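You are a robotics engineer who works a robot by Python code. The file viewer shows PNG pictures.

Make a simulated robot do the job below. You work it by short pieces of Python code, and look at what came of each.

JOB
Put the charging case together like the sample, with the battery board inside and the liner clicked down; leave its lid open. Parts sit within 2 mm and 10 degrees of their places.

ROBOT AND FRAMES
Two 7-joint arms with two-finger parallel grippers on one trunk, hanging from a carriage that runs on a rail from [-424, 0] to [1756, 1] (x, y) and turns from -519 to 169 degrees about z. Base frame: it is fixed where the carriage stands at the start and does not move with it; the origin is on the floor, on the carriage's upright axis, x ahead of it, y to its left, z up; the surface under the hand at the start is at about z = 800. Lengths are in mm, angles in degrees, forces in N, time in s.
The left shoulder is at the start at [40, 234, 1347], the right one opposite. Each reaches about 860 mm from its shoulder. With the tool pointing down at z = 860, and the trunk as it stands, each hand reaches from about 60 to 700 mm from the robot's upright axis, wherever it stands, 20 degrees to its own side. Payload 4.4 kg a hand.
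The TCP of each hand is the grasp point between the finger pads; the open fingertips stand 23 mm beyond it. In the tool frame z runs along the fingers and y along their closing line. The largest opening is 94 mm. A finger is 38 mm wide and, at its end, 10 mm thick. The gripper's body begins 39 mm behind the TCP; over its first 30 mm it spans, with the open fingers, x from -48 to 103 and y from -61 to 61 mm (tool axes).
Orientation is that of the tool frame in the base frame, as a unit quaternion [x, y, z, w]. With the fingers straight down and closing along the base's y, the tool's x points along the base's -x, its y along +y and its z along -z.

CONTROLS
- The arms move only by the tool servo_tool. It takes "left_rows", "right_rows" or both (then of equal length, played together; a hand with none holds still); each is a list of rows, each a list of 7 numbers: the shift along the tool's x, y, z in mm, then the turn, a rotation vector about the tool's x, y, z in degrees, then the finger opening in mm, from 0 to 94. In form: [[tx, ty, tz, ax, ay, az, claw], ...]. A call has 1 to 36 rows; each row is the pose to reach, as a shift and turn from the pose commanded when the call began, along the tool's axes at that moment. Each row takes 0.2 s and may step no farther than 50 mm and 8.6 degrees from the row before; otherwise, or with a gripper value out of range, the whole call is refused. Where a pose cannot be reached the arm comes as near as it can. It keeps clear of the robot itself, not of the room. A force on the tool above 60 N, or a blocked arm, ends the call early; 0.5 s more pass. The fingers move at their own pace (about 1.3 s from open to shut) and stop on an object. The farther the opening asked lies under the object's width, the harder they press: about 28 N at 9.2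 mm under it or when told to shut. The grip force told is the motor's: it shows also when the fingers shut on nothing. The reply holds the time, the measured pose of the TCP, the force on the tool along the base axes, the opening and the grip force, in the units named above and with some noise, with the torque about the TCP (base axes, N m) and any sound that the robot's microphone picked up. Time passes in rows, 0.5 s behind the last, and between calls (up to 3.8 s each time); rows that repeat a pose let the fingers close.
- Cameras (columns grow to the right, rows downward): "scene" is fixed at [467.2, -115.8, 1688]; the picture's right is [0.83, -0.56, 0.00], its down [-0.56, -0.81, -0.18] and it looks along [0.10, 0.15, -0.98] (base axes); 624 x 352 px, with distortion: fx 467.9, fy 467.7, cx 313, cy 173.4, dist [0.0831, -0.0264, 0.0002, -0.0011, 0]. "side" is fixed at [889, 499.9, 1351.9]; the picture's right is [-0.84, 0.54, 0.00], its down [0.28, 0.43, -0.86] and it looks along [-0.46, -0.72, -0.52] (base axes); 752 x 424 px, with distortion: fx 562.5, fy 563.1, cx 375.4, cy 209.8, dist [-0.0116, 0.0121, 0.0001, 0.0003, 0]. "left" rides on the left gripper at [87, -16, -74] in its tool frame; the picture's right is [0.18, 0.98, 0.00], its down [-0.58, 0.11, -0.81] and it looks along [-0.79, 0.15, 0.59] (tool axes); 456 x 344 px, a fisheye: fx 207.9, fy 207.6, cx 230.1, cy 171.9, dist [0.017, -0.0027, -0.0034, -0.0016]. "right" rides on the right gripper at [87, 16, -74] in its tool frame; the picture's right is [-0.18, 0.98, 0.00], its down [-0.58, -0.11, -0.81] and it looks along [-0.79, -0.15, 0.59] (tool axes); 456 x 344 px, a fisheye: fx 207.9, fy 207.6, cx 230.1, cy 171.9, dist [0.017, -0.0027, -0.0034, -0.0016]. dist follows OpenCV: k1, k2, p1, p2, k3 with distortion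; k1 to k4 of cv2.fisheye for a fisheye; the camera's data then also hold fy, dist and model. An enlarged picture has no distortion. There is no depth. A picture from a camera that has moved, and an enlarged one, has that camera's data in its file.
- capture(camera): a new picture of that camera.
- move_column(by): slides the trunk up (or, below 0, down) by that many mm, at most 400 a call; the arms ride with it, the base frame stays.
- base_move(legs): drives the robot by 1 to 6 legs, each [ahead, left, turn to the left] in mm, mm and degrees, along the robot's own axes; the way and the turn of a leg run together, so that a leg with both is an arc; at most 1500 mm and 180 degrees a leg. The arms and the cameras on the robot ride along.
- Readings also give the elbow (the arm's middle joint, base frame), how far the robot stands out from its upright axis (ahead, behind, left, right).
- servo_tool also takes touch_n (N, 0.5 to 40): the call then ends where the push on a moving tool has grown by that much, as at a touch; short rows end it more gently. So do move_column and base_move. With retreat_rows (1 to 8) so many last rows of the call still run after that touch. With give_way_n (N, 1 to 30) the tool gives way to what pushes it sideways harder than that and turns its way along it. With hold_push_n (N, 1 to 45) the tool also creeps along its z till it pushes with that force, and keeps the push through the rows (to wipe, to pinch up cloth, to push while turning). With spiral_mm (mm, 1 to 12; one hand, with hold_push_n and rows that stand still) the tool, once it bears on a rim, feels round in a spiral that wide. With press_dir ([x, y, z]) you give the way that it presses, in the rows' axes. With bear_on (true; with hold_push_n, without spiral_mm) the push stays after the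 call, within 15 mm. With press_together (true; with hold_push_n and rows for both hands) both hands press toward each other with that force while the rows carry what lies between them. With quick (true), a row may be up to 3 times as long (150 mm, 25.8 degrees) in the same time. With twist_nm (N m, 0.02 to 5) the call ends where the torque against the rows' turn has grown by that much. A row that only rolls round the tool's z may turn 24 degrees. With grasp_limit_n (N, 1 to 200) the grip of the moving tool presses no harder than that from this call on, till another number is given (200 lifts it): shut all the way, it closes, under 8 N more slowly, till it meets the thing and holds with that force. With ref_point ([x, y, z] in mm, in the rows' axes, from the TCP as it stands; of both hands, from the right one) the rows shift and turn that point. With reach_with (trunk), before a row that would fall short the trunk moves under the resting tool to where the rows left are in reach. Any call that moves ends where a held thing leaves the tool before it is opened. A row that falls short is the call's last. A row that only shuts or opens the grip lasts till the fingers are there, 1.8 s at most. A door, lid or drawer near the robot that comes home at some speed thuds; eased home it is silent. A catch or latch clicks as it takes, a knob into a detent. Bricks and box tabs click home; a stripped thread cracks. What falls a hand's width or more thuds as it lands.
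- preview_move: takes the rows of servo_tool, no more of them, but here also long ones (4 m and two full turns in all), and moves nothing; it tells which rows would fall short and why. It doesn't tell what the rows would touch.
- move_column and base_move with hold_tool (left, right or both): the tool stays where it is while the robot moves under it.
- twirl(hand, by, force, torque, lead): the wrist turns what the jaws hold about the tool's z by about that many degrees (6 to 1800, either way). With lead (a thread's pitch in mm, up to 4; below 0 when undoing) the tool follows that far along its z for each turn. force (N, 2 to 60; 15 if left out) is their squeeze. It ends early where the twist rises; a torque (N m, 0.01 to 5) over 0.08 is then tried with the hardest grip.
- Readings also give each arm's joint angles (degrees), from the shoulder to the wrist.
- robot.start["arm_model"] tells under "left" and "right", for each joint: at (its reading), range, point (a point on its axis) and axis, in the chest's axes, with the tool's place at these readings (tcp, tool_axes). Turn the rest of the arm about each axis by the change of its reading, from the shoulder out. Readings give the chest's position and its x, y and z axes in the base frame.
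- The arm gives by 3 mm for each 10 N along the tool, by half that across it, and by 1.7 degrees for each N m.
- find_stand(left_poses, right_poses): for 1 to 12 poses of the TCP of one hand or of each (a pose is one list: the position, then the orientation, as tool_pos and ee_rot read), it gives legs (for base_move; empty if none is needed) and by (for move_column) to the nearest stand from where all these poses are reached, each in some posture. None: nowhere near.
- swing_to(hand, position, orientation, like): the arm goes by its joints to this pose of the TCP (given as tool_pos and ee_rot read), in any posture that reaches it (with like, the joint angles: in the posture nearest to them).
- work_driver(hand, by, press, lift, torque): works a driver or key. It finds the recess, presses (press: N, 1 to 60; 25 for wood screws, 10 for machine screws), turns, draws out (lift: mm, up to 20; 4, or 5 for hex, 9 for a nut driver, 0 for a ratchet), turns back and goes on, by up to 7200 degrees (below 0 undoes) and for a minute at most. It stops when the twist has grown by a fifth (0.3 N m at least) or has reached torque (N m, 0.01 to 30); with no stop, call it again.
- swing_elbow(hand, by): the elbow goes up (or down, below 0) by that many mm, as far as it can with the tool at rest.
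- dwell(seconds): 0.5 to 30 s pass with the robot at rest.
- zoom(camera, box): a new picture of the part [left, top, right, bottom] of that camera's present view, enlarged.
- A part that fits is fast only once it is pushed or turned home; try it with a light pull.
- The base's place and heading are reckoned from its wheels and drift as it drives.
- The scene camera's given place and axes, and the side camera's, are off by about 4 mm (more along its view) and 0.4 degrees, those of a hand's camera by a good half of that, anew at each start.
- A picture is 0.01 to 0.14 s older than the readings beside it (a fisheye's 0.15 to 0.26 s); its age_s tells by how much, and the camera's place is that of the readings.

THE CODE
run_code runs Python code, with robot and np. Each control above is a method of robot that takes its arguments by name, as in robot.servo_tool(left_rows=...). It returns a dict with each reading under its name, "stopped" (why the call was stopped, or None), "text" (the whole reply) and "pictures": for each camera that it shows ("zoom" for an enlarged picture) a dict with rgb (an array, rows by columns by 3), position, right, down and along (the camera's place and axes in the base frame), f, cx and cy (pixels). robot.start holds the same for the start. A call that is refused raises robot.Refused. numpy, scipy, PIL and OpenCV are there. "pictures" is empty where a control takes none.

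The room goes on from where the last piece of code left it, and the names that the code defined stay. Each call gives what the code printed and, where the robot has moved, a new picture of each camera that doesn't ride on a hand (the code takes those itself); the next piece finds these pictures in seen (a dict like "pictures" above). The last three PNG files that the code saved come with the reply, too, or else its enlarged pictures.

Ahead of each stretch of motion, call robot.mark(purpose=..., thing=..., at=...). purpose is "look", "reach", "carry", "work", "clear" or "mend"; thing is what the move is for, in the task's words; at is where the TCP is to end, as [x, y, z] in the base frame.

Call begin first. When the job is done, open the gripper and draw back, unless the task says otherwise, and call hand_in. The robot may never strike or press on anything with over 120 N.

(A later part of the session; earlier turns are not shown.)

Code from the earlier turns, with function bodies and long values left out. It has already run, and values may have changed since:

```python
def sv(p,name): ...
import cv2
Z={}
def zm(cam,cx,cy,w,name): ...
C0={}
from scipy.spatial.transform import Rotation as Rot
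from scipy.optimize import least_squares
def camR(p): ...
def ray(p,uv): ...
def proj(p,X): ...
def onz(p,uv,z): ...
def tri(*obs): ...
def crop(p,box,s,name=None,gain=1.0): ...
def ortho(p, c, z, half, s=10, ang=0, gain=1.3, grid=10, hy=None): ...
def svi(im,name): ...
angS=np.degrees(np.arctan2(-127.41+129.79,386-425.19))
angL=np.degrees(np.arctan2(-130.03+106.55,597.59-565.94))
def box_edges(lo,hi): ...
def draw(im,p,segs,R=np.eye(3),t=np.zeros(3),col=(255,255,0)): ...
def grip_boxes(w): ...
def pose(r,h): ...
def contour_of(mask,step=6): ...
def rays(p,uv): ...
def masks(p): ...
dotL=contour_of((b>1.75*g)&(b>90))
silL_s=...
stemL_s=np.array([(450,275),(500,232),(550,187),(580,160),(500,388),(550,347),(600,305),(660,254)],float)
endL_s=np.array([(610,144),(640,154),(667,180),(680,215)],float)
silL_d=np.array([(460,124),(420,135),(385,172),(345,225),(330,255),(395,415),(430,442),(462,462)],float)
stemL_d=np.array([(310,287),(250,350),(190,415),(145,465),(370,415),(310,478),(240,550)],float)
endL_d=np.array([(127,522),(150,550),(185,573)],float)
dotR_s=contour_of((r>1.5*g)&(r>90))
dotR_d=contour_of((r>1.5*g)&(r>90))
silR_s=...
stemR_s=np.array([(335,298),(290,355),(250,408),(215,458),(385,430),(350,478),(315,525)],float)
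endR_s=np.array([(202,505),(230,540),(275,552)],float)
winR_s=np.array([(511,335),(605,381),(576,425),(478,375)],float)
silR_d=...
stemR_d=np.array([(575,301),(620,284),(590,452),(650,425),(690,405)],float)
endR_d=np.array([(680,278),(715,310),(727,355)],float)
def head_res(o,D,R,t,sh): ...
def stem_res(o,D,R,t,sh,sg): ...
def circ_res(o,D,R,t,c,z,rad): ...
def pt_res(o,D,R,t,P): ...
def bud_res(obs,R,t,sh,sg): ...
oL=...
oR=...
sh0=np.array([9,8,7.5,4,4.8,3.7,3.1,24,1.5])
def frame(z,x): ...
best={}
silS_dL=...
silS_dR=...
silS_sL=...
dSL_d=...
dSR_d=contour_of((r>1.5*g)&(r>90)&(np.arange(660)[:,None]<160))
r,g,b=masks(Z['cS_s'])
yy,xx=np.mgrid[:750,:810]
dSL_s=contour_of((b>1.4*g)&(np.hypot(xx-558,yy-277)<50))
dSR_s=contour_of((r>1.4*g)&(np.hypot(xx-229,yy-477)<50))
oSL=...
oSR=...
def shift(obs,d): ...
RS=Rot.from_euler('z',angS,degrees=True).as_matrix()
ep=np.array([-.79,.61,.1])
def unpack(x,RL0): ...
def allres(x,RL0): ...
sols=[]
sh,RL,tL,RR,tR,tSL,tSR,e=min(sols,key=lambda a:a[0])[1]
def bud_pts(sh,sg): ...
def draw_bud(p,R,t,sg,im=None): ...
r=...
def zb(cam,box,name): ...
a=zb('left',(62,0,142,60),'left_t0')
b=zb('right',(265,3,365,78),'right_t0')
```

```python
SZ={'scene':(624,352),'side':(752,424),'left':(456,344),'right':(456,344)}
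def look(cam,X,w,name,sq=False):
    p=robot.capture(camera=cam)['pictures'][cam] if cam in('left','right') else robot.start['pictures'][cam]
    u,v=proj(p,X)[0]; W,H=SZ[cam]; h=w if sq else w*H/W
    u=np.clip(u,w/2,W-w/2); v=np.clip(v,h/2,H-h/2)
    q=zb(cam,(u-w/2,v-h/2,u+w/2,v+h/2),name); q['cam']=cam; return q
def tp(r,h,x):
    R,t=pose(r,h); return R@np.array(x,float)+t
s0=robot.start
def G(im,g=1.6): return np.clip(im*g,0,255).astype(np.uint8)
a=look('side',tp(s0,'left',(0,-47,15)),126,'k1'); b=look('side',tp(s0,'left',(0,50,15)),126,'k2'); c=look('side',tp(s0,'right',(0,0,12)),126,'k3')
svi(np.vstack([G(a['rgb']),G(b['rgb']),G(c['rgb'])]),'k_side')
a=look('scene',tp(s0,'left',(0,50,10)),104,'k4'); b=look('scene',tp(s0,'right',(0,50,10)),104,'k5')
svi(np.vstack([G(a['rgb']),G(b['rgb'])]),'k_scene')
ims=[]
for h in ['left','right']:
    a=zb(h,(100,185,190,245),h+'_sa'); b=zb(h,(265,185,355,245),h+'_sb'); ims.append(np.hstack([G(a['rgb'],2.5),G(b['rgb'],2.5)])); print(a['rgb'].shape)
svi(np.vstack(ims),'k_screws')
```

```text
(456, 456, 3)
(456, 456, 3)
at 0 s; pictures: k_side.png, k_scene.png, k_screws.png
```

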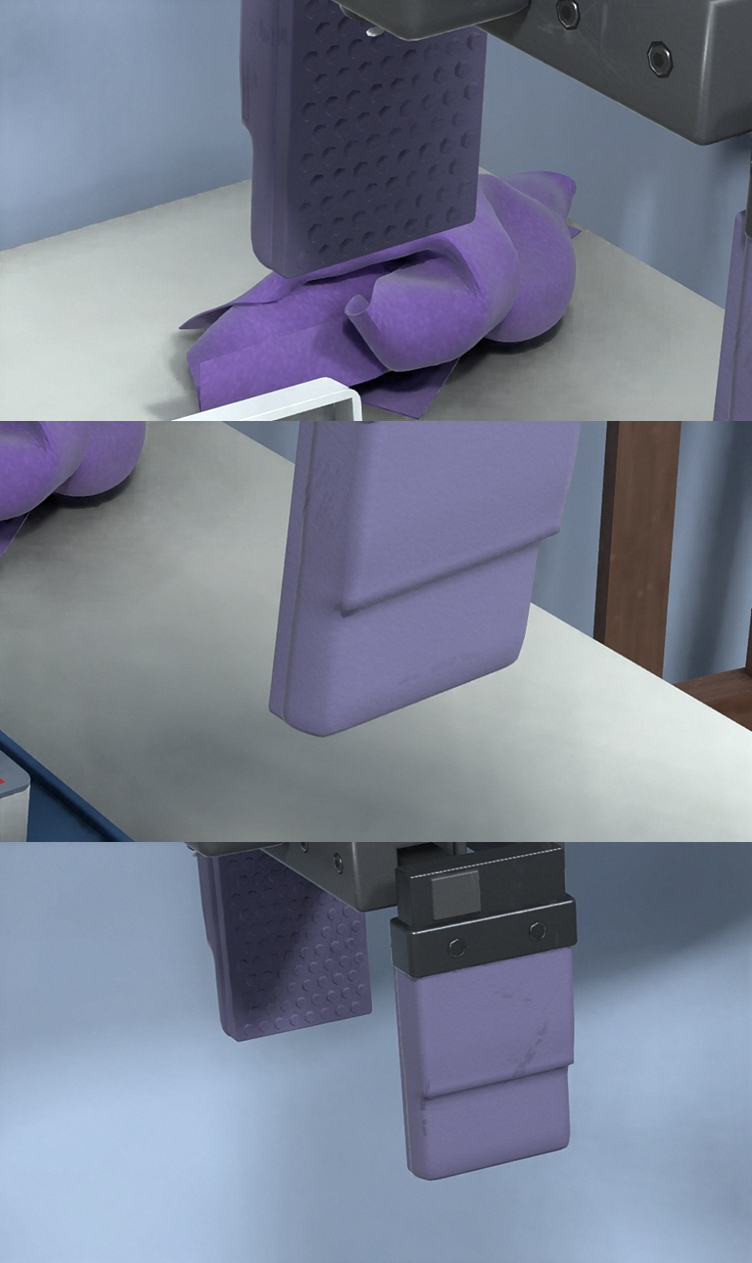

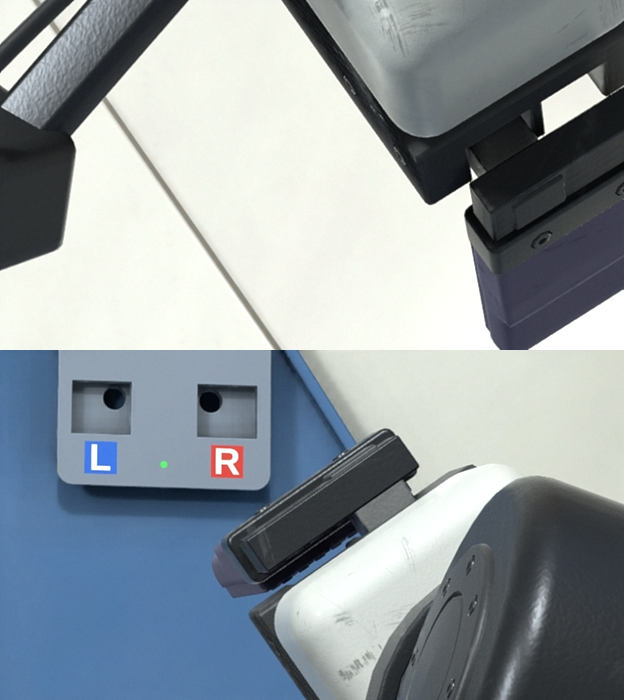

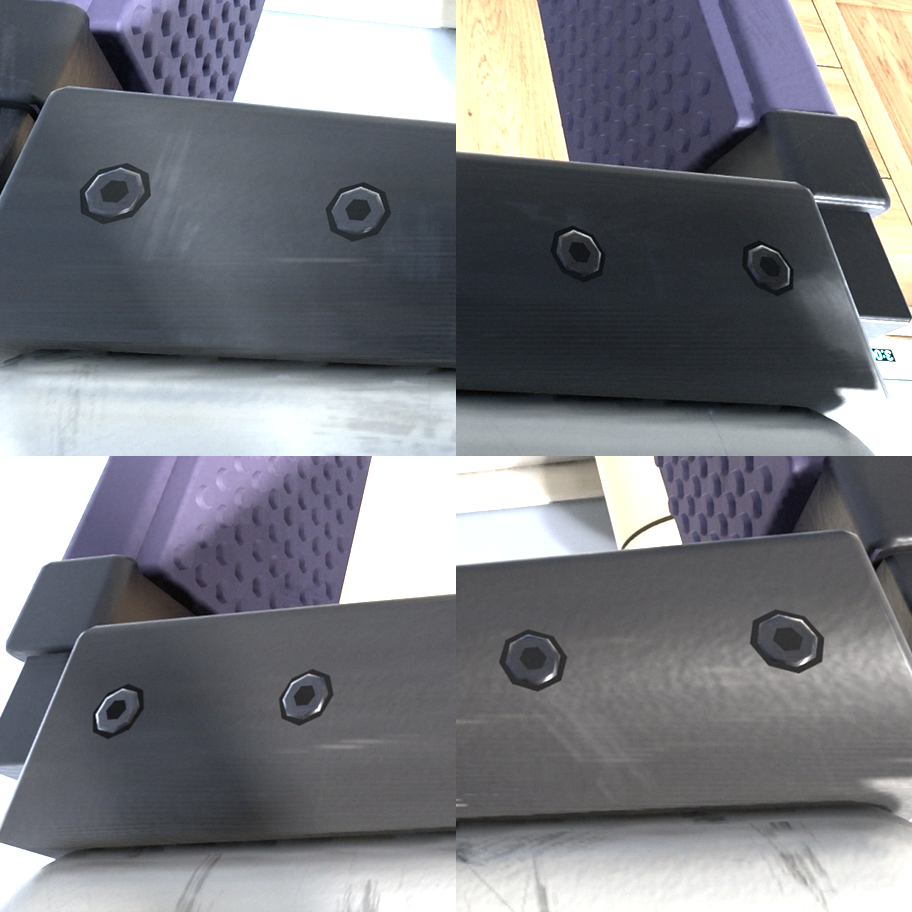

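```python
ST={0:s0}; OBS=[]
def ob(cam,st,pic,uv,pid,sig=1.0):
    p=Z[pic] if isinstance(pic,str) else pic
    OBS.append((cam,st,{k:v for k,v in p.items() if k!='rgb'},np.array(uv,float),pid,sig))
def un(uv,s,ox=0,oy=0): return ((uv[0]+.5)/s-.5-ox,(uv[1]+.5)/s-.5-oy)
# pad corners: ('T',hand,kind,sx,sy)
for h,A in [('left',[(494,205),(533,420),(1007,324),(902,494)]),('right',[(512,310),(624,485),(1034,189),(1000,410)])]:
    ob(h,0,h+'_fa',un(A[0],1.7),('T',h,'pad',1,-1));ob(h,0,h+'_fa',un(A[1],1.7),('T',h,'pad',-1,-1),1.5)
    ob(h,0,h+'_fb',un(A[2],1.7,456),('T',h,'pad',1,1));ob(h,0,h+'_fb',un(A[3],1.7,456),('T',h,'pad',-1,1),1.5)
for h,A,oy in [('left',[(115,193),(358,211),(578.5,252),(769.5,267)],0),('right',[(118,710),(306,696),(533,659),(787,640.5)],456)]:
    ob(h,0,h+'_sa',un(A[0],1,0,oy),('T',h,'s2',1,-1));ob(h,0,h+'_sa',un(A[1],1,0,oy),('T',h,'s1',1,-1))
    ob(h,0,h+'_sb',un(A[2],1,456,oy),('T',h,'s1',1,1));ob(h,0,h+'_sb',un(A[3],1,456,oy),('T',h,'s2',1,1))
ob('side',0,'k1',(288,277),('T','left','pad',-1,-1),1.5);ob('side',0,'k1',(474,221),('T','left','pad',1,-1),1.5);ob('side',0,'k2',(270,711-421),('T','left','pad',-1,1),1.5)
ob('side',0,'k1',(568,13),('T','left','s1',-1,1));ob('side',0,'k1',(659,59),('T','left','s2',-1,1))
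ob('side',0,'k3',(238,1040-842),('T','right','pad',-1,-1),1.5);ob('side',0,'k3',(371,1012-842),('T','right','pad',1,-1));ob('side',0,'k3',(407,1168-842),('T','right','pad',-1,1),1.5);ob('side',0,'k3',(338,863-842),('T','right','s2',-1,1))
def from_ortho(cam,pic,c,z,ang,uv,pid,st=0,half=40,hy=30,s=10,sig=.6):
    a=np.radians(ang); X=np.array([c[0],c[1],z])+(uv[0]/s-half)*np.array([np.cos(a),np.sin(a),0])+(hy-uv[1]/s)*np.array([-np.sin(a),np.cos(a),0])
    ob(cam,st,pic,proj(Z[pic],X)[0],pid,sig)
for pid,a,b,l,rr in [('l_led',(400.5,467.5),(399,471),(544.5,520),(1050,555.5)),('l_Lbo',(111,215),(108,215),(628,517),(1213,477)),('l_Lbi',(296,214),(293,213),(622,556),(1160,561)),('l_Lfo',(113,381),(110,381),(578,473),(1160,437)),('l_Lfi',(297,380),(294,379),(574,513),(1107,528)),('l_Rbi',(502,213),(499,211),(613,601),(1100,645)),('l_Rbo',(687,212),(684,210),(609,636),(1056,718)),('l_Rfi',(503,378),(500,377),(569,566),(1053,619)),('l_Rfo',(688,377),(686,375),(565,601),(1007,691))]:
    from_ortho('scene','s_liner',(591,-106),817.7,angL,a,pid);from_ortho('side','d_liner',(591,-106),817.7,angL,b,pid)
    ob('left',0,'left_t0',un(l,2),pid,.7);ob('right',0,'right_t0',un(rr,2,456),pid,.8)
for pid,a,b,l in [('c_bl',(100,92),(103,92),(718,292)),('c_br',(701,90),(708,88),None),('c_fl',(103,512),(106,513),(846,419)),('c_fr',(704,510),(711,509),(896,183))]:
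    from_ortho('scene','s_case',(490.5,23.5),830.8,149.5,a,pid,sig=.8);from_ortho('side','d_case',(490.5,23.5),830.8,149.5,b,pid,sig=.8)
    if l: ob('left',0,'left_t0',un(l,2),pid,1.2)
for pid,a,b in [('b_hR',(643.5,431),(648,426)),('b_c1',(625,150),(628,134)),('b_c2',(554,371),(558,356))]:
    from_ortho('scene','s_board',(397,-36),808.5,141,a,pid);from_ortho('side','d_case',(397,-36),808.5,141,b,pid)
for pid,a,b in [('s_led',(315.5,228.5),(541,322)),('s_L',(558,277),(267,218)),('s_R',(229.5,477),(618,106))]:
    ob('scene',0,'cS_s',a,pid,1.5);ob('side',0,'cS_d',b,pid,1.5)
for pid,a,b,l,rr in [('k_Lfo',(198,45),(522,296),(821,626),(1567,508)),('k_Lbo',(233,24),(456,320),(828,666),(1533,593)),('k_Rfo',(274,170),(413,157),(686,582),(1309,546)),('k_Rbo',(311,148),(351,179),(700,627),(1289,627))]:
    ob('scene',0,'s_liner',a,pid);ob('side',0,'d_liner',b,pid,1.5);ob('left',0,'left_t0',un(l,2),pid);ob('right',0,'right_t0',un(rr,2,456),pid)
CAMS=['scene','side','left','right']
def corr(p,c):
    q=dict(p); M=camR(p); q['position']=np.array(p['position'])+M.T@c[:3]; M2=Rot.from_rotvec(np.radians(c[3:])).as_matrix().T@M
    q['right'],q['down'],q['along']=M2; return q
def bundle(verbose=True):
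    global CAL,WP,TP
    names=sorted({o[4] for o in OBS if isinstance(o[4],str)}); 
    X0=np.array([tri(*[(o[2],o[3]) for o in OBS if o[4]==n])[0] for n in names])
    sts=sorted({(o[1],o[0]) for o in OBS if o[0] in('left','right')}|{(o[1],o[4][1]) for o in OBS if not isinstance(o[4],str)})
    T0=np.array([18.7,0.2,22.7,24,22,40,-45]); TS=np.array([.15,.2,.2,5,5,5,5])
    def f(x,rep=False):
        cal=dict(zip(CAMS,x[:24].reshape(4,6))); T=x[24:31]; n=31+6*len(sts); dS=dict(zip(sts,x[31:n].reshape(-1,6))); W=dict(zip(names,x[n:].reshape(-1,3))); out=[]
        for cam,st,p,uv,pid,sig in OBS:
            q=corr(p,cal[cam])
            if isinstance(pid,str):
                X=W[pid]
                if cam in('left','right'):
                    d=dS[(st,cam)]; t=np.array(ST[st][cam+'_tool_pos']); X=X-d[:3]-np.cross(np.radians(d[3:]),X-t)
            else:
                _,h,k,sx,sy=pid; w=ST[st][h+'_width']
                loc=(sx*T[0],sy*(w/2+T[1]),T[2]) if k=='pad' else (sx*T[3],sy*T[4 if k=='s1' else 5],T[6])
                X=tp(ST[st],h,loc)
                if cam!=h: d=dS[(st,h)]; X=X+d[:3]+np.cross(np.radians(d[3:]),X-ST[st][h+'_tool_pos'])
            e=(proj(q,X)[0]-uv)/sig; out.append(e)
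            if rep and np.abs(e).max()>2.5: print('  res',cam,st,pid,e*sig)
        pr=[cal[c]/(np.array([3,3,5,.3,.3,.3])*(1 if c in('scene','side') else .55)) for c in CAMS]+[(T-T0)/TS]+[d/np.array([.3,.3,.3,.07,.07,.07]) for d in dS.values()]
        if rep: return cal,T,dS,W
        return np.concatenate(out+pr)
    s=least_squares(f,np.r_[np.zeros(24),T0,np.zeros(6*len(sts)),X0.ravel()],loss='soft_l1',f_scale=2,x_scale='jac')
    CAL,TP,dS,WP=f(s.x,True); cov=np.linalg.inv(s.jac.T@s.jac); sd=np.sqrt(np.diag(cov))
    print('cost',s.cost,len(s.fun),'T',TP)
    for c in CAMS: print(c,CAL[c])
    if verbose:
        for k in dS: print(k,dS[k])
        for i,n in enumerate(names): print(n,WP[n],sd[31+6*len(sts)+3*i:][:3])
import time; t_=time.time(); bundle(); print(time.time()-t_)
```

```text
res left 0 l_Lfi [-0.06  2.09]
cost 33.977988750967114 243 T [ 18.52   0.6   22.7   26.48  21.4   39.01 -48.34]
scene [ 2.32 -0.36  2.34  0.09 -0.06 -0.21]
side [-0.88 -0.81  1.36 -0.16 -0.1  -0.09]
left [ 1.41 -0.75 -0.66  0.12  0.05 -0.01]
right [ 1.05  0.48  1.71 -0.1  -0.18 -0.05]
(0, 'left') [ 0.08  0.   -0.12  0.    0.03  0.03]
(0, 'right') [-0.1   0.02  0.12  0.02 -0.04 -0.02]
b_c1 [372.99 -33.53 809.11] [0.71 0.58 0.86]
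b_c2 [392.27 -20.76 809.12] [0.68 0.57 0.84]
b_hR [388.99 -10.42 808.4 ] [0.69 0.58 0.84]
c_bl [508.35  -9.17 830.67] [0.55 0.51 0.72]
c_br [456.22  20.96 830.74] [0.61 0.55 0.76]
c_fl [529.18  27.14 830.69] [0.55 0.52 0.71]
c_fr [477.09  57.29 830.78] [0.58 0.56 0.74]
k_Lbo [609.76  -4.02 828.46] [0.55 0.52 0.75]
k_Lfo [593.43  -2.91 828.49] [0.55 0.52 0.75]
k_Rbo [606.37 -60.9  828.27] [0.54 0.51 0.76]
k_Rfo [589.93 -59.89 828.27] [0.54 0.51 0.76]
l_Lbi [590.25 -91.84 817.44] [0.52 0.49 0.7 ]
l_Lbo [575.46 -81.1  817.48] [0.52 0.48 0.7 ]
l_Lfi [ 580.54 -105.29  817.4 ] [0.52 0.49 0.71]
l_Lfo [565.76 -94.56 817.43] [0.52 0.48 0.71]
l_Rbi [ 606.81 -104.13  817.22] [0.52 0.5  0.71]
l_Rbo [ 621.78 -114.83  817.35] [0.52 0.5  0.71]
l_Rfi [ 597.33 -117.17  817.56] [0.51 0.5  0.71]
l_Rfo [ 612.17 -128.2   817.32] [0.51 0.51 0.72]
l_led [ 583.74 -118.47  817.72] [0.51 0.49 0.71]
s_L [ 428.28 -129.42  840.98] [0.62 0.53 0.76]
s_R [ 389.29 -127.16  841.08] [0.67 0.56 0.8 ]
s_led [ 409.73 -111.27  832.91] [0.65 0.54 0.78]
7.07501482963562
at 0 s; pictures: none, as the robot has not moved
```

```python
AM=robot.start['arm_model']
def fk(h,q,chest=np.array([0,0,1346.6]),pts=False):
    m=AM[h]; R=np.eye(3); t=np.zeros(3); P=[]
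    for i in range(7):
        p=np.array(m['point'][i]); a=np.array(m['axis'][i]); P.append(R@p+t+chest)
        Ri=Rot.from_rotvec(a/np.linalg.norm(a)*np.radians(q[i]-m['at'][i])).as_matrix()
        t=t+R@(p-Ri@p); R=R@Ri
    out=(R@np.array(m['tool_axes']).T,R@np.array(m['tcp'])+t+chest)
    return out+(P,) if pts else out
def ik(h,R,t,q0,chest=np.array([0,0,1346.6]),w=0.01):
    rg=np.array(AM[h]['range']); q0=np.clip(q0,rg[:,0]+.1,rg[:,1]-.1)
    def f(q):
        Rq,tq=fk(h,q,chest); return np.r_[tq-t,np.degrees(Rot.from_matrix(Rq@R.T).as_rotvec())*3,w*(q-q0)]
    s=least_squares(f,q0,bounds=(rg[:,0],rg[:,1])); return s.x,np.linalg.norm(s.fun[:6])
def Rz(a): return Rot.from_euler('z',a,degrees=True).as_matrix()
def Ry(a): return Rot.from_euler('y',a,degrees=True).as_matrix()
def Rx(a): return Rot.from_euler('x',a,degrees=True).as_matrix()
def Rdown(hd): return Rz(hd)@np.diag([1.,-1,-1])
def cc(name,cam=None):
    p=Z[name]; cam=cam or p.get('cam') or ('scene' if p['position'][2]>1600 else 'side'); return corr(p,CAL[cam])
ps=corr(s0['pictures']['scene'],CAL['scene'])
print('table',onz(ps,(400,63),800),onz(ps,(97,260),800),'tray',[onz(ps,uv,810) for uv in [(209,208),(340,133),(281,339)]])
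print(Rdown(180))
# lean: Ry(-phi) tips tool z toward -x_t ; Ry(+phi) tips tool z toward +x_t (wrist on the -x_t side)
for h in ['left','right']:
    q0=np.array(s0[h+'_joint angles'])
    for n,R,t in [('board',Rdown(231),(399,-36,833)),('case',Rdown(239.7),(493,24,835)),('liner',Rdown(233.7),(594,-105,836)),('case59',Rdown(59.7),(493,24,856)),('Rpick',Rdown(15)@Rx(20),(386,58,836)),('Rplace',Rdown(239.7)@Ry(69),(487,50,862)),('Lpick',Rdown(7.5)@Ry(45),(465,-65,838)),('Lblock',Rdown(-3.5)@Ry(-19),(620,-12,848))]:
        rs=[]
        for j7 in (-150,0,150):
            q=q0.copy();q[6]=j7; q,e=ik(h,R,np.array(t),q); 
            if e<1 and not any(abs(q[6]-x[6])<90 for x in rs): rs.append(q)
        print(h,n,[np.round(q) for q in rs])
```

```text
table [831.2  107.23 800.  ] [144.35 107.34 800.  ] tray [array([362.45,  72.2 , 810.  ]), array([647.95,  54.01, 810.  ]), array([ 346.11, -197.38,  810.  ])]
[[-1.  0.  0.]
 [ 0.  1.  0.]
 [ 0.  0. -1.]]
left board [array([ 15.,  -4., -42.,  82.,   7., -96.,  94.])]
left case [array([ 25.,  -2., -36.,  70.,  13., -92.,  94.])]
left liner []
left case59 [array([ 28.,   2., -43.,  74.,  20., -94., -80.])]
left Rpick [array([  27.,   11.,  -63.,   85.,   23., -109., -107.])]
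left Rplace [array([  60.,   12., -119.,   41.,   -7.,   72., -132.]), array([  33.,    1.,  -18.,   41.,   75., -100.,   67.])]
left Lpick [array([ 30.,   2., -78.,  76., -16., -76., -92.])]
left Lblock []
right board [array([  3., -13., -18.,  90., -12., -97., -34.])]
right case [array([ 23., -14., -25.,  64.,  -2., -90., -31.])]
right liner [array([ 37.,  -4., -21.,  47.,  10., -83., -36.])]
right case59 [array([  57.,    6.,  -95.,   68.,   61.,  -71., -172.]), array([ 21., -18., -18.,  68., -10., -94., 143.])]
right Rpick [array([  18.,    4.,  -49.,   84.,   33.,  -83., -147.])]
right Rplace []
right Lpick [array([  13.,   18.,  -53.,   94.,  -14.,  -57., -125.]), array([ -7., -20.,  -4.,  94., -15., -43., 172.])]
right Lblock []
at 0 s; pictures: none, as the robot has not moved
```

```python
pd=corr(s0['pictures']['side'],CAL['side'])
print('table back',onz(ps,(577,294),800),onz(pd,(118,240),800),onz(pd,(400,158),800))
PL=[('board',Rdown(231),(399,-36,833)),('case',Rdown(239.7),(493,24,835)),('caseup',Rdown(239.7),(440,0,930)),('liner',Rdown(233.7),(594,-105,836)),('case59',Rdown(59.7),(493,24,856)),('Rpick',Rdown(195)@Rx(-22),(372,50,836)),('Rplace',Rdown(59.7)@Ry(-69),(484,46,862)),('Lpick',Rdown(187.5)@Ry(-38),(465,-65,838)),('Lblock',Rdown(176.5)@Ry(26),(620,-12,848))]
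for bx in (100,150):
  for h in ['left','right']:
    q=np.array(s0[h+'_joint angles'])
    for n,R,t in PL:
        q0=np.array([25,10,-45,80,20,-100,0.]); hd=np.degrees(np.arctan2(R[0,1],-R[1,1]))%360; q0[6]=40+(hd-180)*(1 if h=='left' else -1)
        q,e=ik(h,R,np.array(t),q0,chest=np.array([bx,0,1346.6])); print(bx,h,n,np.round(q),round(e,1),np.round(fk(h,q,np.array([bx,0,1346.6]),True)[2][3]))
def P7(R,t): return [float(x) for x in t]+[float(x) for x in Rot.from_matrix(R).as_quat()]
print(robot.find_stand(left_poses=[P7(R,t) for n,R,t in PL])['text'])
print(robot.find_stand(right_poses=[P7(R,t) for n,R,t in PL if n[0]!='R'],left_poses=[P7(R,t) for n,R,t in PL if n[0]=='R'])['text'])
```

```text
table back [ 829.79 -428.87  800.  ] [ 829.44 -426.44  800.  ] [ 229.36 -428.65  800.  ]
100 left board [  8.   3. -55.  97.   9. -98. 107.] 0.0 [212. 232. 978.]
100 left case [ 16.   7. -47.  90.  17. -96. 107.] 0.0 [265. 258. 993.]
100 left caseup [  14.    5.  -49.  109.   16. -114.  114.] 0.0 [252. 246. 988.]
100 left liner [ 35. -15. -48.  48.  17. -83.  99.] 0.0 [ 362.  115. 1068.]
100 left case59 [ 17.   7. -47.  94.  17. -99. -72.] 0.0 [267. 259. 994.]
100 left Rpick [  18.   14.  -70.  100.   20. -115.   85.] 0.0 [266. 295. 998.]
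100 left Rplace [  12.    1.  -12.   73.   70. -105. -103.] 0.0 [246. 237. 986.]
100 left Lpick [ 13.   3. -68.  90. -23. -83.  77.] 0.0 [239. 223. 984.]
100 left Lblock [ 50. -16. -37.  19.  30. -93.  23.] 0.0 [ 427.  115. 1135.]
100 right board [  6.  12. -51. 104.  12. -98.   2.] 0.0 [ 195. -291.  979.]
100 right case [ 18.   1. -50.  85.  15. -95. -10.] 0.0 [ 275. -220.  996.]
100 right caseup [  14.    5.  -49.  109.   16. -114.   -6.] 0.0 [ 252. -246.  988.]
100 right liner [ 26.  11. -41.  77.  24. -91. -18.] 0.0 [ 322. -285. 1022.]
100 right case59 [ 18.   2. -49.  88.  15. -99. 170.] 0.0 [ 277. -221.  997.]
100 right Rpick [  1.   6. -47. 102.  23. -86.  34.] 0.0 [ 168. -251.  972.]
100 right Rplace [  52.  -23. -118.   26.   83. -115.  172.] 39.9 [ 396.  -63. 1131.]
100 right Lpick [  2.  20. -52. 107. -16. -66.  53.] 0.0 [ 169. -338.  987.]
100 right Lblock [ 45. -10. -36.  32.  32. -98.  31.] 0.0 [ 415. -152. 1104.]
150 left board [  3.   5. -58. 102.   6. -99. 110.] 0.0 [228. 242. 973.]
150 left case [ 11.   9. -49.  98.  14. -98. 110.] 0.0 [279. 271. 983.]
150 left caseup [  11.    8.  -54.  116.   15. -115.  119.] 0.0 [277. 261. 982.]
150 left liner [ 28. -12. -50.  62.  14. -89. 103.] 0.0 [ 376.  136. 1035.]
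150 left case59 [  11.    9.  -49.  101.   15. -101.  -69.] 0.0 [282. 272. 984.]
150 left Rpick [  18.   16.  -77.  105.   22. -115.   93.] 0.0 [310. 309. 998.]
150 left Rplace [   4.    3.  -14.   83.   71. -104. -100.] 0.0 [246. 248. 975.]
150 left Lpick [ 10.   4. -72.  94. -27. -86.  80.] 0.0 [262. 232. 978.]
150 left Lblock [  36.   -8.  -40.   50.   30. -105.   33.] 0.0 [ 425.  161. 1062.]
150 right board [  0.  14. -54. 110.   9. -98.   5.] 0.0 [ 211. -303.  978.]
150 right case [ 12.   3. -52.  93.  12. -98.  -7.] 0.0 [ 290. -232.  984.]
150 right caseup [  10.    8.  -54.  116.   14. -115.   -0.] 0.0 [ 276. -261.  982.]
150 right liner [ 19.  14. -42.  88.  23. -94. -14.] 0.0 [ 334. -304. 1007.]
150 right case59 [  12.    3.  -50.   96.   11. -101.  172.] 0.0 [ 287. -227.  984.]
150 right Rpick [ -4.   8. -51. 107.  20. -85.  37.] 0.0 [ 183. -263.  972.]
150 right Rplace [  51.  -23. -124.   29.   90. -115.  172.] 50.8 [ 440.  -64. 1124.]
150 right Lpick [ -3.  22. -56. 111. -21. -68.  56.] 0.0 [ 189. -352.  990.]
150 right Lblock [  34.   -5.  -38.   55.   33. -106.   38.] 0.0 [ 417. -185. 1051.]
legs: [[224.5, 0.1, 0.0]]
by: -100.0
legs: [[150.2, 0.1, 0.0]]
by: -200.0
at 0 s; pictures: scene, side
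```

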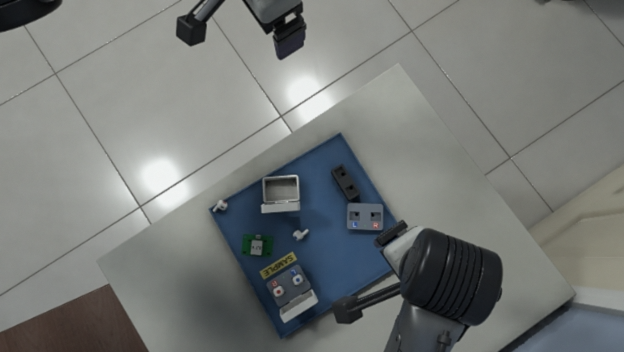

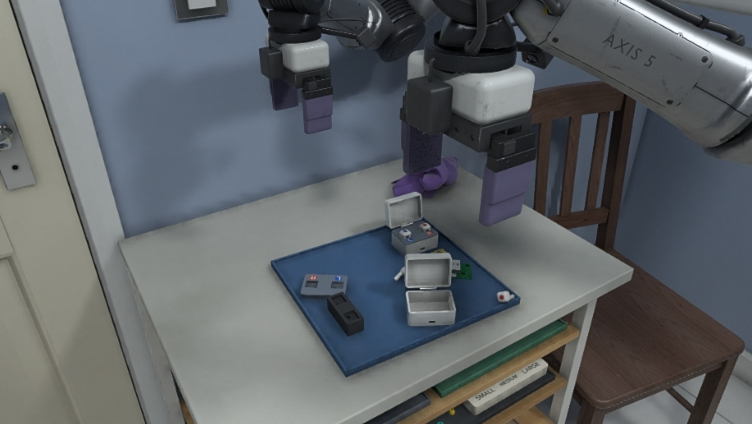

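```python
cc4=np.array([WP[k] for k in('c_bl','c_br','c_fl','c_fr')]); tC=cc4.mean(0); v=cc4[1]-cc4[0]+cc4[3]-cc4[2]; aC=np.degrees(np.arctan2(v[1],v[0])); RC=Rz(aC); print(tC,aC)
def inC(X): return RC.T@(X-tC)
sc,dc,lt=cc('s_case'),cc('d_case'),cc('left_t0','left')
def onplane(p,uv,R,t,ax,val):
    o,d=ray(p,uv); o=R.T@(o-t); d=R.T@d; return o+d*(val-o[ax])/d[ax]
print('lid inner top L',inC(tri((dc,(226,49)),(lt,un((584,209),2)))[0]),'inner bottom L',inC(tri((dc,(224,190)),(lt,un((688,262),2)))[0]))
def grip_boxes(w,h='left'):
    B=[]; cy=-16 if h=='left' else 16
    for s in (1,-1):
        def yy(a,b): return sorted([s*(w/2+a),s*(w/2+b)])
        y=yy(0,10); B.append(((-19,y[0],5),(19,y[1],23)))
        y=yy(0,13.5); B.append(((-19,y[0],-27),(19,y[1],5)))
        y=yy(3,14); B.append(((-20,y[0],-50),(20,y[1],-27)))
    B+=[((-26.5,-48,-62),(26.5,48,-39)),((-26.5,-48,-91),(26.5,48,-62)),((-48,-15,-82),(-26,15,-47))]
    return B
def lid_pose(RC,tC,lean=10): return RC@Rx(-90-lean),tC+RC@np.array([0,25.5,2.0])
LID=((-33,-49.5,0),(33,-1.5,16))
ims=[]
for p,bx,s in [(sc,(170,10,440,270),3),(dc,(150,0,520,421),1.852),(lt,(240,0,456,230),3.391)]:
    q=crop(p,bx,s); im=q['rgb'].copy(); draw(im,q,box_edges(*LID),*lid_pose(RC,tC)); draw(im,q,box_edges((-33,-24,-24.3),(33,24,0)),RC,tC,(0,255,0)); ims.append(im[:779])
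svi(np.hstack(ims),'lid')
ims=[]
for h,n in [('left','d_gl'),('right','d_gr')]:
    R,t=pose(s0,h); q=crop(cc(n),(200,0,650,300),2,gain=1.5); im=q['rgb'].copy()
    for lo,hi in grip_boxes(94)[-3:]: draw(im,q,box_edges(lo,hi),R,t)
    pc=corr(C0[h],CAL[h]); draw(im,q,box_edges((-12,-12,-24),(12,12,0)),camR(pc).T,pc['position'],(0,255,0))
    ims.append(im)
svi(np.hstack(ims),'g')
```

```text
[492.71  24.06 830.72] 149.9515538653646
lid inner top L [-30.08  33.59  48.41] inner bottom L [-29.91  27.35   5.67]
at 0 s; pictures: g.png
```

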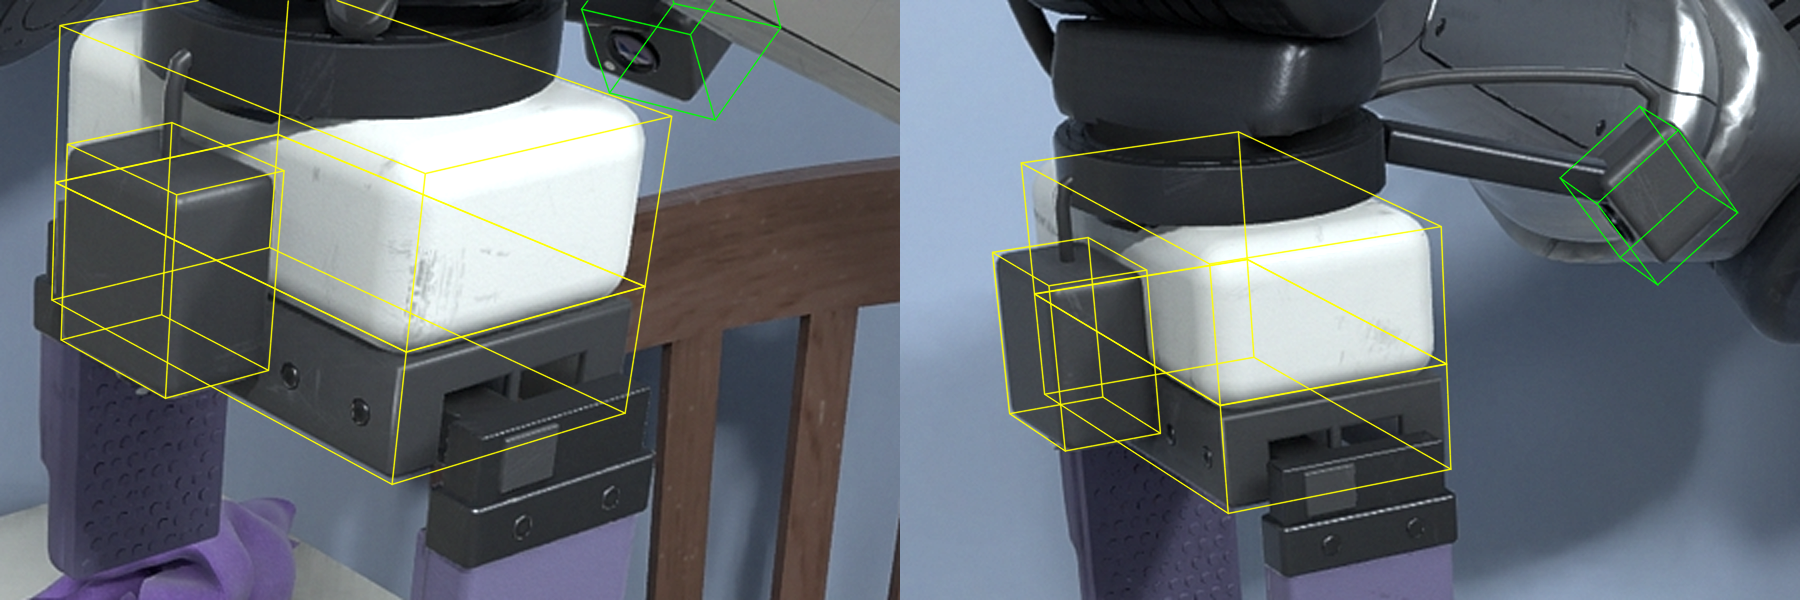

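View /workdir/runs/start0/lid.png

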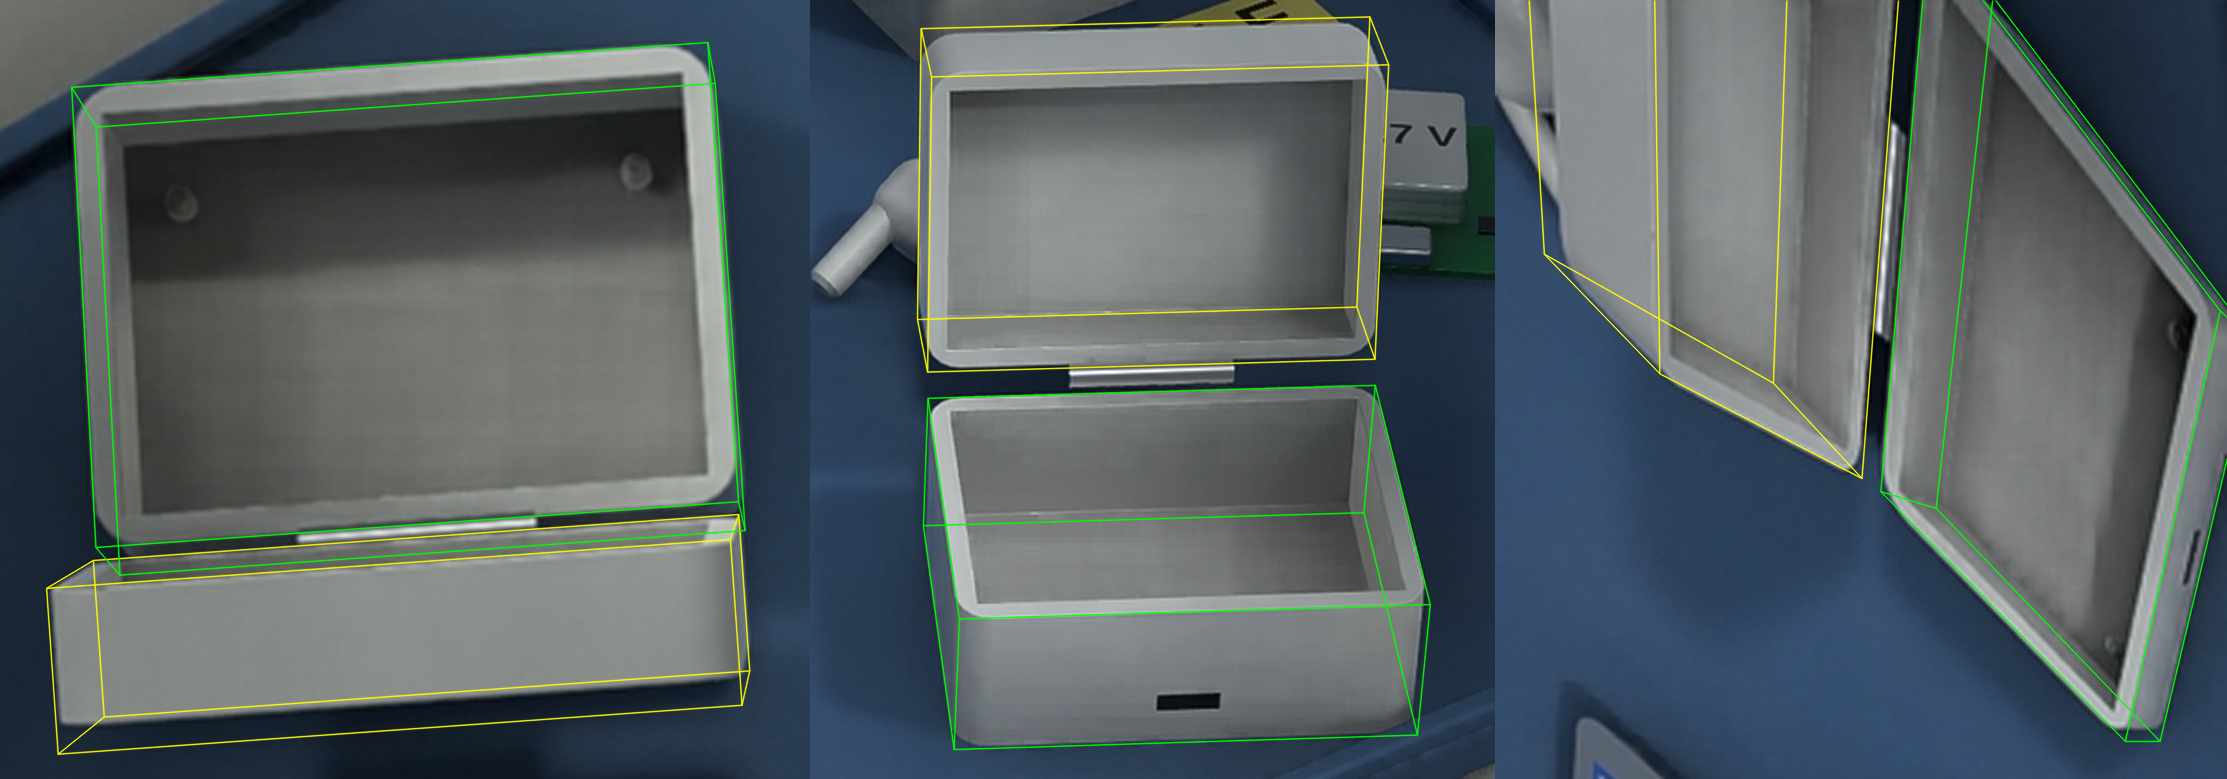

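```python
from scipy.interpolate import PchipInterpolator
from scipy.spatial.transform import Slerp
LID=((-33,-49.3,0),(33,-1,14))
def lid_pose(RC,tC,lean=8.5): return RC@Rx(-90-lean),tC+RC@np.array([0,26.5,2.0])
def oX(pic,c,z,ang,uv,z2):
    a=np.radians(ang); X=np.array([c[0],c[1],z])+(uv[0]/10-40)*np.array([np.cos(a),np.sin(a),0])+(30-uv[1]/10)*np.array([-np.sin(a),np.cos(a),0])
    return onz(cc(pic),proj(Z[pic],X)[0],z2)
hL=oX('s_board',(397,-36),808.5,141,(162.5,432),808.3);hR=oX('s_board',(397,-36),808.5,141,(643.5,431),808.3)
aB=np.degrees(np.arctan2(*(hR-hL)[1::-1])); RB=Rz(aB); tB=(hL+hR)/2+RB@np.array([0,14,0]); print('board',tB,aB,np.linalg.norm(hR-hL))
print('battery',RB.T@(oX('s_board',(397,-36),808.5,141,(312,121),817.3)-tB),RB.T@(oX('s_board',(397,-36),808.5,141,(514,383),817.3)-tB))
print('pegs',[inC(oX('s_case',(490.5,23.5),830.8,149.5,uv,812)) for uv in [(155,412),(626,410)]],'floor',onplane(dc,(335,275),RC,tC,1,21))
tLn=np.mean([WP[k] for k in WP if k[:3] in('l_L','l_R')],0); v=sum(WP['l_R'+k]-WP['l_L'+k] for k in('bo','fo')); aLn=np.degrees(np.arctan2(v[1],v[0])); print('liner',tLn,aLn)
tK=np.mean([WP[k] for k in WP if k[:2]=='k_'],0); v=sum(WP['k_R'+k]-WP['k_L'+k] for k in('bo','fo')); aK=np.degrees(np.arctan2(v[1],v[0])); print('block',tK,aK,np.linalg.norm(v)/2)
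tS=(WP['s_L']+WP['s_R'])/2; tS[2]=830.5
RT=Rz(-3.6); tT=np.array([361.3,72.3,806.3])
def world(skip=()):
    W={'table':(np.eye(3),np.zeros(3),(144,-429,770),(831,107,800.5)),'mat':(RT,tT,(0,-270,-6),(287,0,0)),'rimF':(RT,tT,(0,-3.5,0),(287,0,3.7)),'rimN':(RT,tT,(0,-270,0),(3.5,0,3.7)),'rimX':(RT,tT,(283.5,-270,0),(287,0,3.7)),
     'lid':lid_pose(RC,tC)+LID,'wallF':(RC,tC,(-33,-24,-24),(33,-21,0)),'wallB':(RC,tC,(-33,21,-24),(33,24,0)),'wallL':(RC,tC,(-33,-24,-24),(-30,24,0)),'wallR':(RC,tC,(30,-24,-24),(33,24,0)),
     'sample':(RS,tS,(-33,-24,-24),(33,24,2.5)),'sbuds':(RS,tS,(-28.5,-8,0),(28.5,8,11)),'slid':lid_pose(RS,tS)+LID,'block':(Rz(aK),tK,(-33,-12.5,-22),(33,12.5,0)),'liner':(Rz(aLn),tLn,(-33,-24,-11),(33,24,0)),
     'budL':(RL,tL+[2.7,.5,0],(-9,-8,-20),(9,8,6.5)),'budR':(RR,tR+[2.7,.4,0],(-9,-8,-20),(9,8,6.5))}
    return {k:v for k,v in W.items() if k not in skip and k not in GONE}
GONE=set()
def bpts(R,t,lo,hi,d=3.):
    return np.concatenate([np.linspace(a,b,max(2,int(np.linalg.norm(a-b)/d)+1)) for a,b in box_edges(lo,hi)])@R.T+t
def sdb(P,R,t,lo,hi):
    L=(P-t)@R; c=(np.array(lo)+hi)/2; e=(np.array(hi)-lo)/2; q=np.abs(L-c)-e
    return np.linalg.norm(np.maximum(q,0),axis=1)+np.minimum(q.max(1),0)
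def hand_boxes(R,t,w,h='left'):
    B=[(R,t,lo,hi) for lo,hi in grip_boxes(w)]+[(R@Rz(a),t,(-30,-30,-115),(30,30,-91)) for a in(0,45)]+[(R@Rz(a),t,(-48,-48,-215),(48,48,-115)) for a in(0,45)]
    R0,t0=pose(s0,h); pc=corr(C0[h],CAL[h]); B.append((R@R0.T@camR(pc).T,t+R@R0.T@(pc['position']-t0),(-12,-12,-24),(12,12,0)))
    return B
def clear(R,t,w,skip=(),h='left'):
    B=hand_boxes(R,t,w,h); P=np.concatenate([bpts(*b) for b in B]); out={}
    for k,o in world(skip).items():
        d=sdb(P,*o).min()
        if k not in('table','mat') and d<50: Q=bpts(*o); d=min(d,min(sdb(Q,*b).min() for b in B))
        out[k]=d
    return out
def near(d,lim=15): return {k:round(float(v),1) for k,v in sorted(d.items(),key=lambda a:a[1]) if v<lim}
CMD={h:pose(s0,h)+(94.,) for h in('left','right')}; LAST=s0
def path(h,wps,v=32.,wv=7.,nmin=2):
    # smooth path through waypoints (R,t,w), eased at both ends
    W=[CMD[h]]+[(R,np.array(t,float),float(w)) for R,t,w in wps]
    d=[max(np.linalg.norm(b[1]-a[1])/v,np.degrees(Rot.from_matrix(a[0].T@b[0]).magnitude())/wv,1e-3) for a,b in zip(W,W[1:])]
    s=np.r_[0,np.cumsum(d)]; n=max(nmin,int(np.ceil(s[-1]+(2 if s[-1]>1 else 1))))
    vel=np.minimum(1,np.minimum(np.arange(n)+1,n-np.arange(n))/3.); u=np.clip(np.cumsum(vel)/vel.sum()*s[-1],0,s[-1])
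    Pp=PchipInterpolator(s,np.array([np.r_[x[1],x[2]] for x in W]))(u); Rs=Slerp(s,Rot.from_matrix([x[0] for x in W]))(u).as_matrix()
    return [(R,p[:3],float(np.clip(p[3],0,94))) for R,p in zip(Rs,Pp)]
def rows_of(h,P):
    R0,t0,_=CMD[h]
    return [[float(x) for x in np.r_[R0.T@(t-t0),np.degrees(Rot.from_matrix(R0.T@R).as_rotvec()),w]] for R,t,w in P]
def check(h,P,skip=(),pre=True):
    m={}
    for R,t,w in P:
        for k,d in clear(R,t,w,skip,h).items(): m[k]=min(m.get(k,1e9),d)
    Q=[CMD[h]]+list(P)
    print(len(P),'rows; max step',round(max(np.linalg.norm(b[1]-a[1]) for a,b in zip(Q,Q[1:])),1),'clear',near(m,25))
    if pre: print(robot.preview_move(**{h+'_rows':rows_of(h,P)})['text'])
def run(h,P,**kw):
    global LAST
    r=robot.servo_tool(**{h+'_rows':rows_of(h,P)},**kw); LAST=r; R,t=pose(r,h)
    CMD[h]=P[-1] if not r['stopped'] else (P[-1][0] if np.allclose(P[0][0],P[-1][0]) else R,t,P[-1][2])
    print('stopped:',r['stopped'],'| pos',t,'err',t-P[-1][1],'rot err',np.degrees(Rot.from_matrix(R@P[-1][0].T).as_rotvec()),'| F',r[h+'_ft_force'],'T',r[h+'_torque'],'w',r[h+'_width'],'g',r[h+'_grasp_force'],'| q',r[h+'_joint angles'],'chest',r['chest position'])
    for l in r['text'].split('\n'):
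        if l.split(':')[0] not in s0: print('  >',l)
    return r
P=path('left',[(Rdown(aB+90-8),tB+[20,25,135],44),(Rdown(aB+90),tB+[0,0,55],34)])
check('left',P); print(near(clear(Rdown(aB+90),tB+[0,0,25],34),25))
```

```text
board [399.   -36.35 808.3 ] 141.3357006768265 47.99619103369811
battery [-10.01  17.02   9.  ] [ 9.89 -8.9   9.  ]
pegs [array([-24.12, -14.11, -18.72]), array([ 23.9 , -14.1 , -18.72])] floor [  0.84  21.   -20.04]
liner [ 593.76 -104.64  817.4 ] -35.99701090039214
block [599.87 -31.93 828.37] -93.46010277109679 57.02934979652703
15 rows; max step 35.4 clear {}
every row is in reach
{'mat': 4.0, 'lid': 5.7, 'rimN': 7.9, 'table': 9.8}
at 0 s; pictures: scene, side
```

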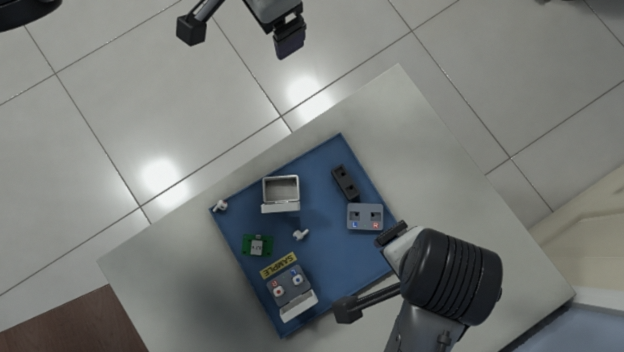

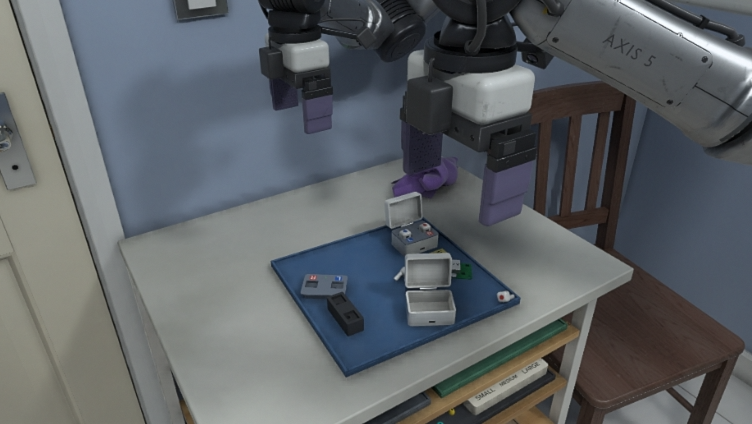

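```python
robot.mark(purpose='reach',thing='battery board',at=[float(x) for x in tB+[0,0,25]])
r=run('left',P); ST[1]=r
p=robot.capture(camera='left')['pictures']['left']; R,t=pose(r,'left'); print(R.T@(p['position']-t))
def up(im,s=2): return cv2.resize(im,None,fx=s,fy=s,interpolation=cv2.INTER_CUBIC)
a=look('left',tB,125,'h1_board',True); svi(np.hstack([up(G(a['rgb'],1.4)),np.pad(up(p['rgb']),((0,224),(0,0),(0,0)))]),'a')
b=look('side',tp(r,'left',(0,0,-15)),180,'d1'); svi(up(G(b['rgb'])),'b')
```

```text
stopped: None | pos [399.  -35.8 864.6] err [0.   0.55 1.3 ] rot err [ 0.26 -0.    0.  ] | F [-1.1, 0.0, -0.2] T [0.0, 0.01, 0.0] w 33.6 g 0.0 | q [38.0, 9.2, -76.0, 86.7, 39.0, -89.2, 122.6] chest [1.0, 0.6, 1347.5]
  > left joints allow a turn about the tool's z of: [320.0, -80.0]
[ 86.04 -15.83 -73.55]
at 3 s; pictures: scene, side, a.png, b.png
```

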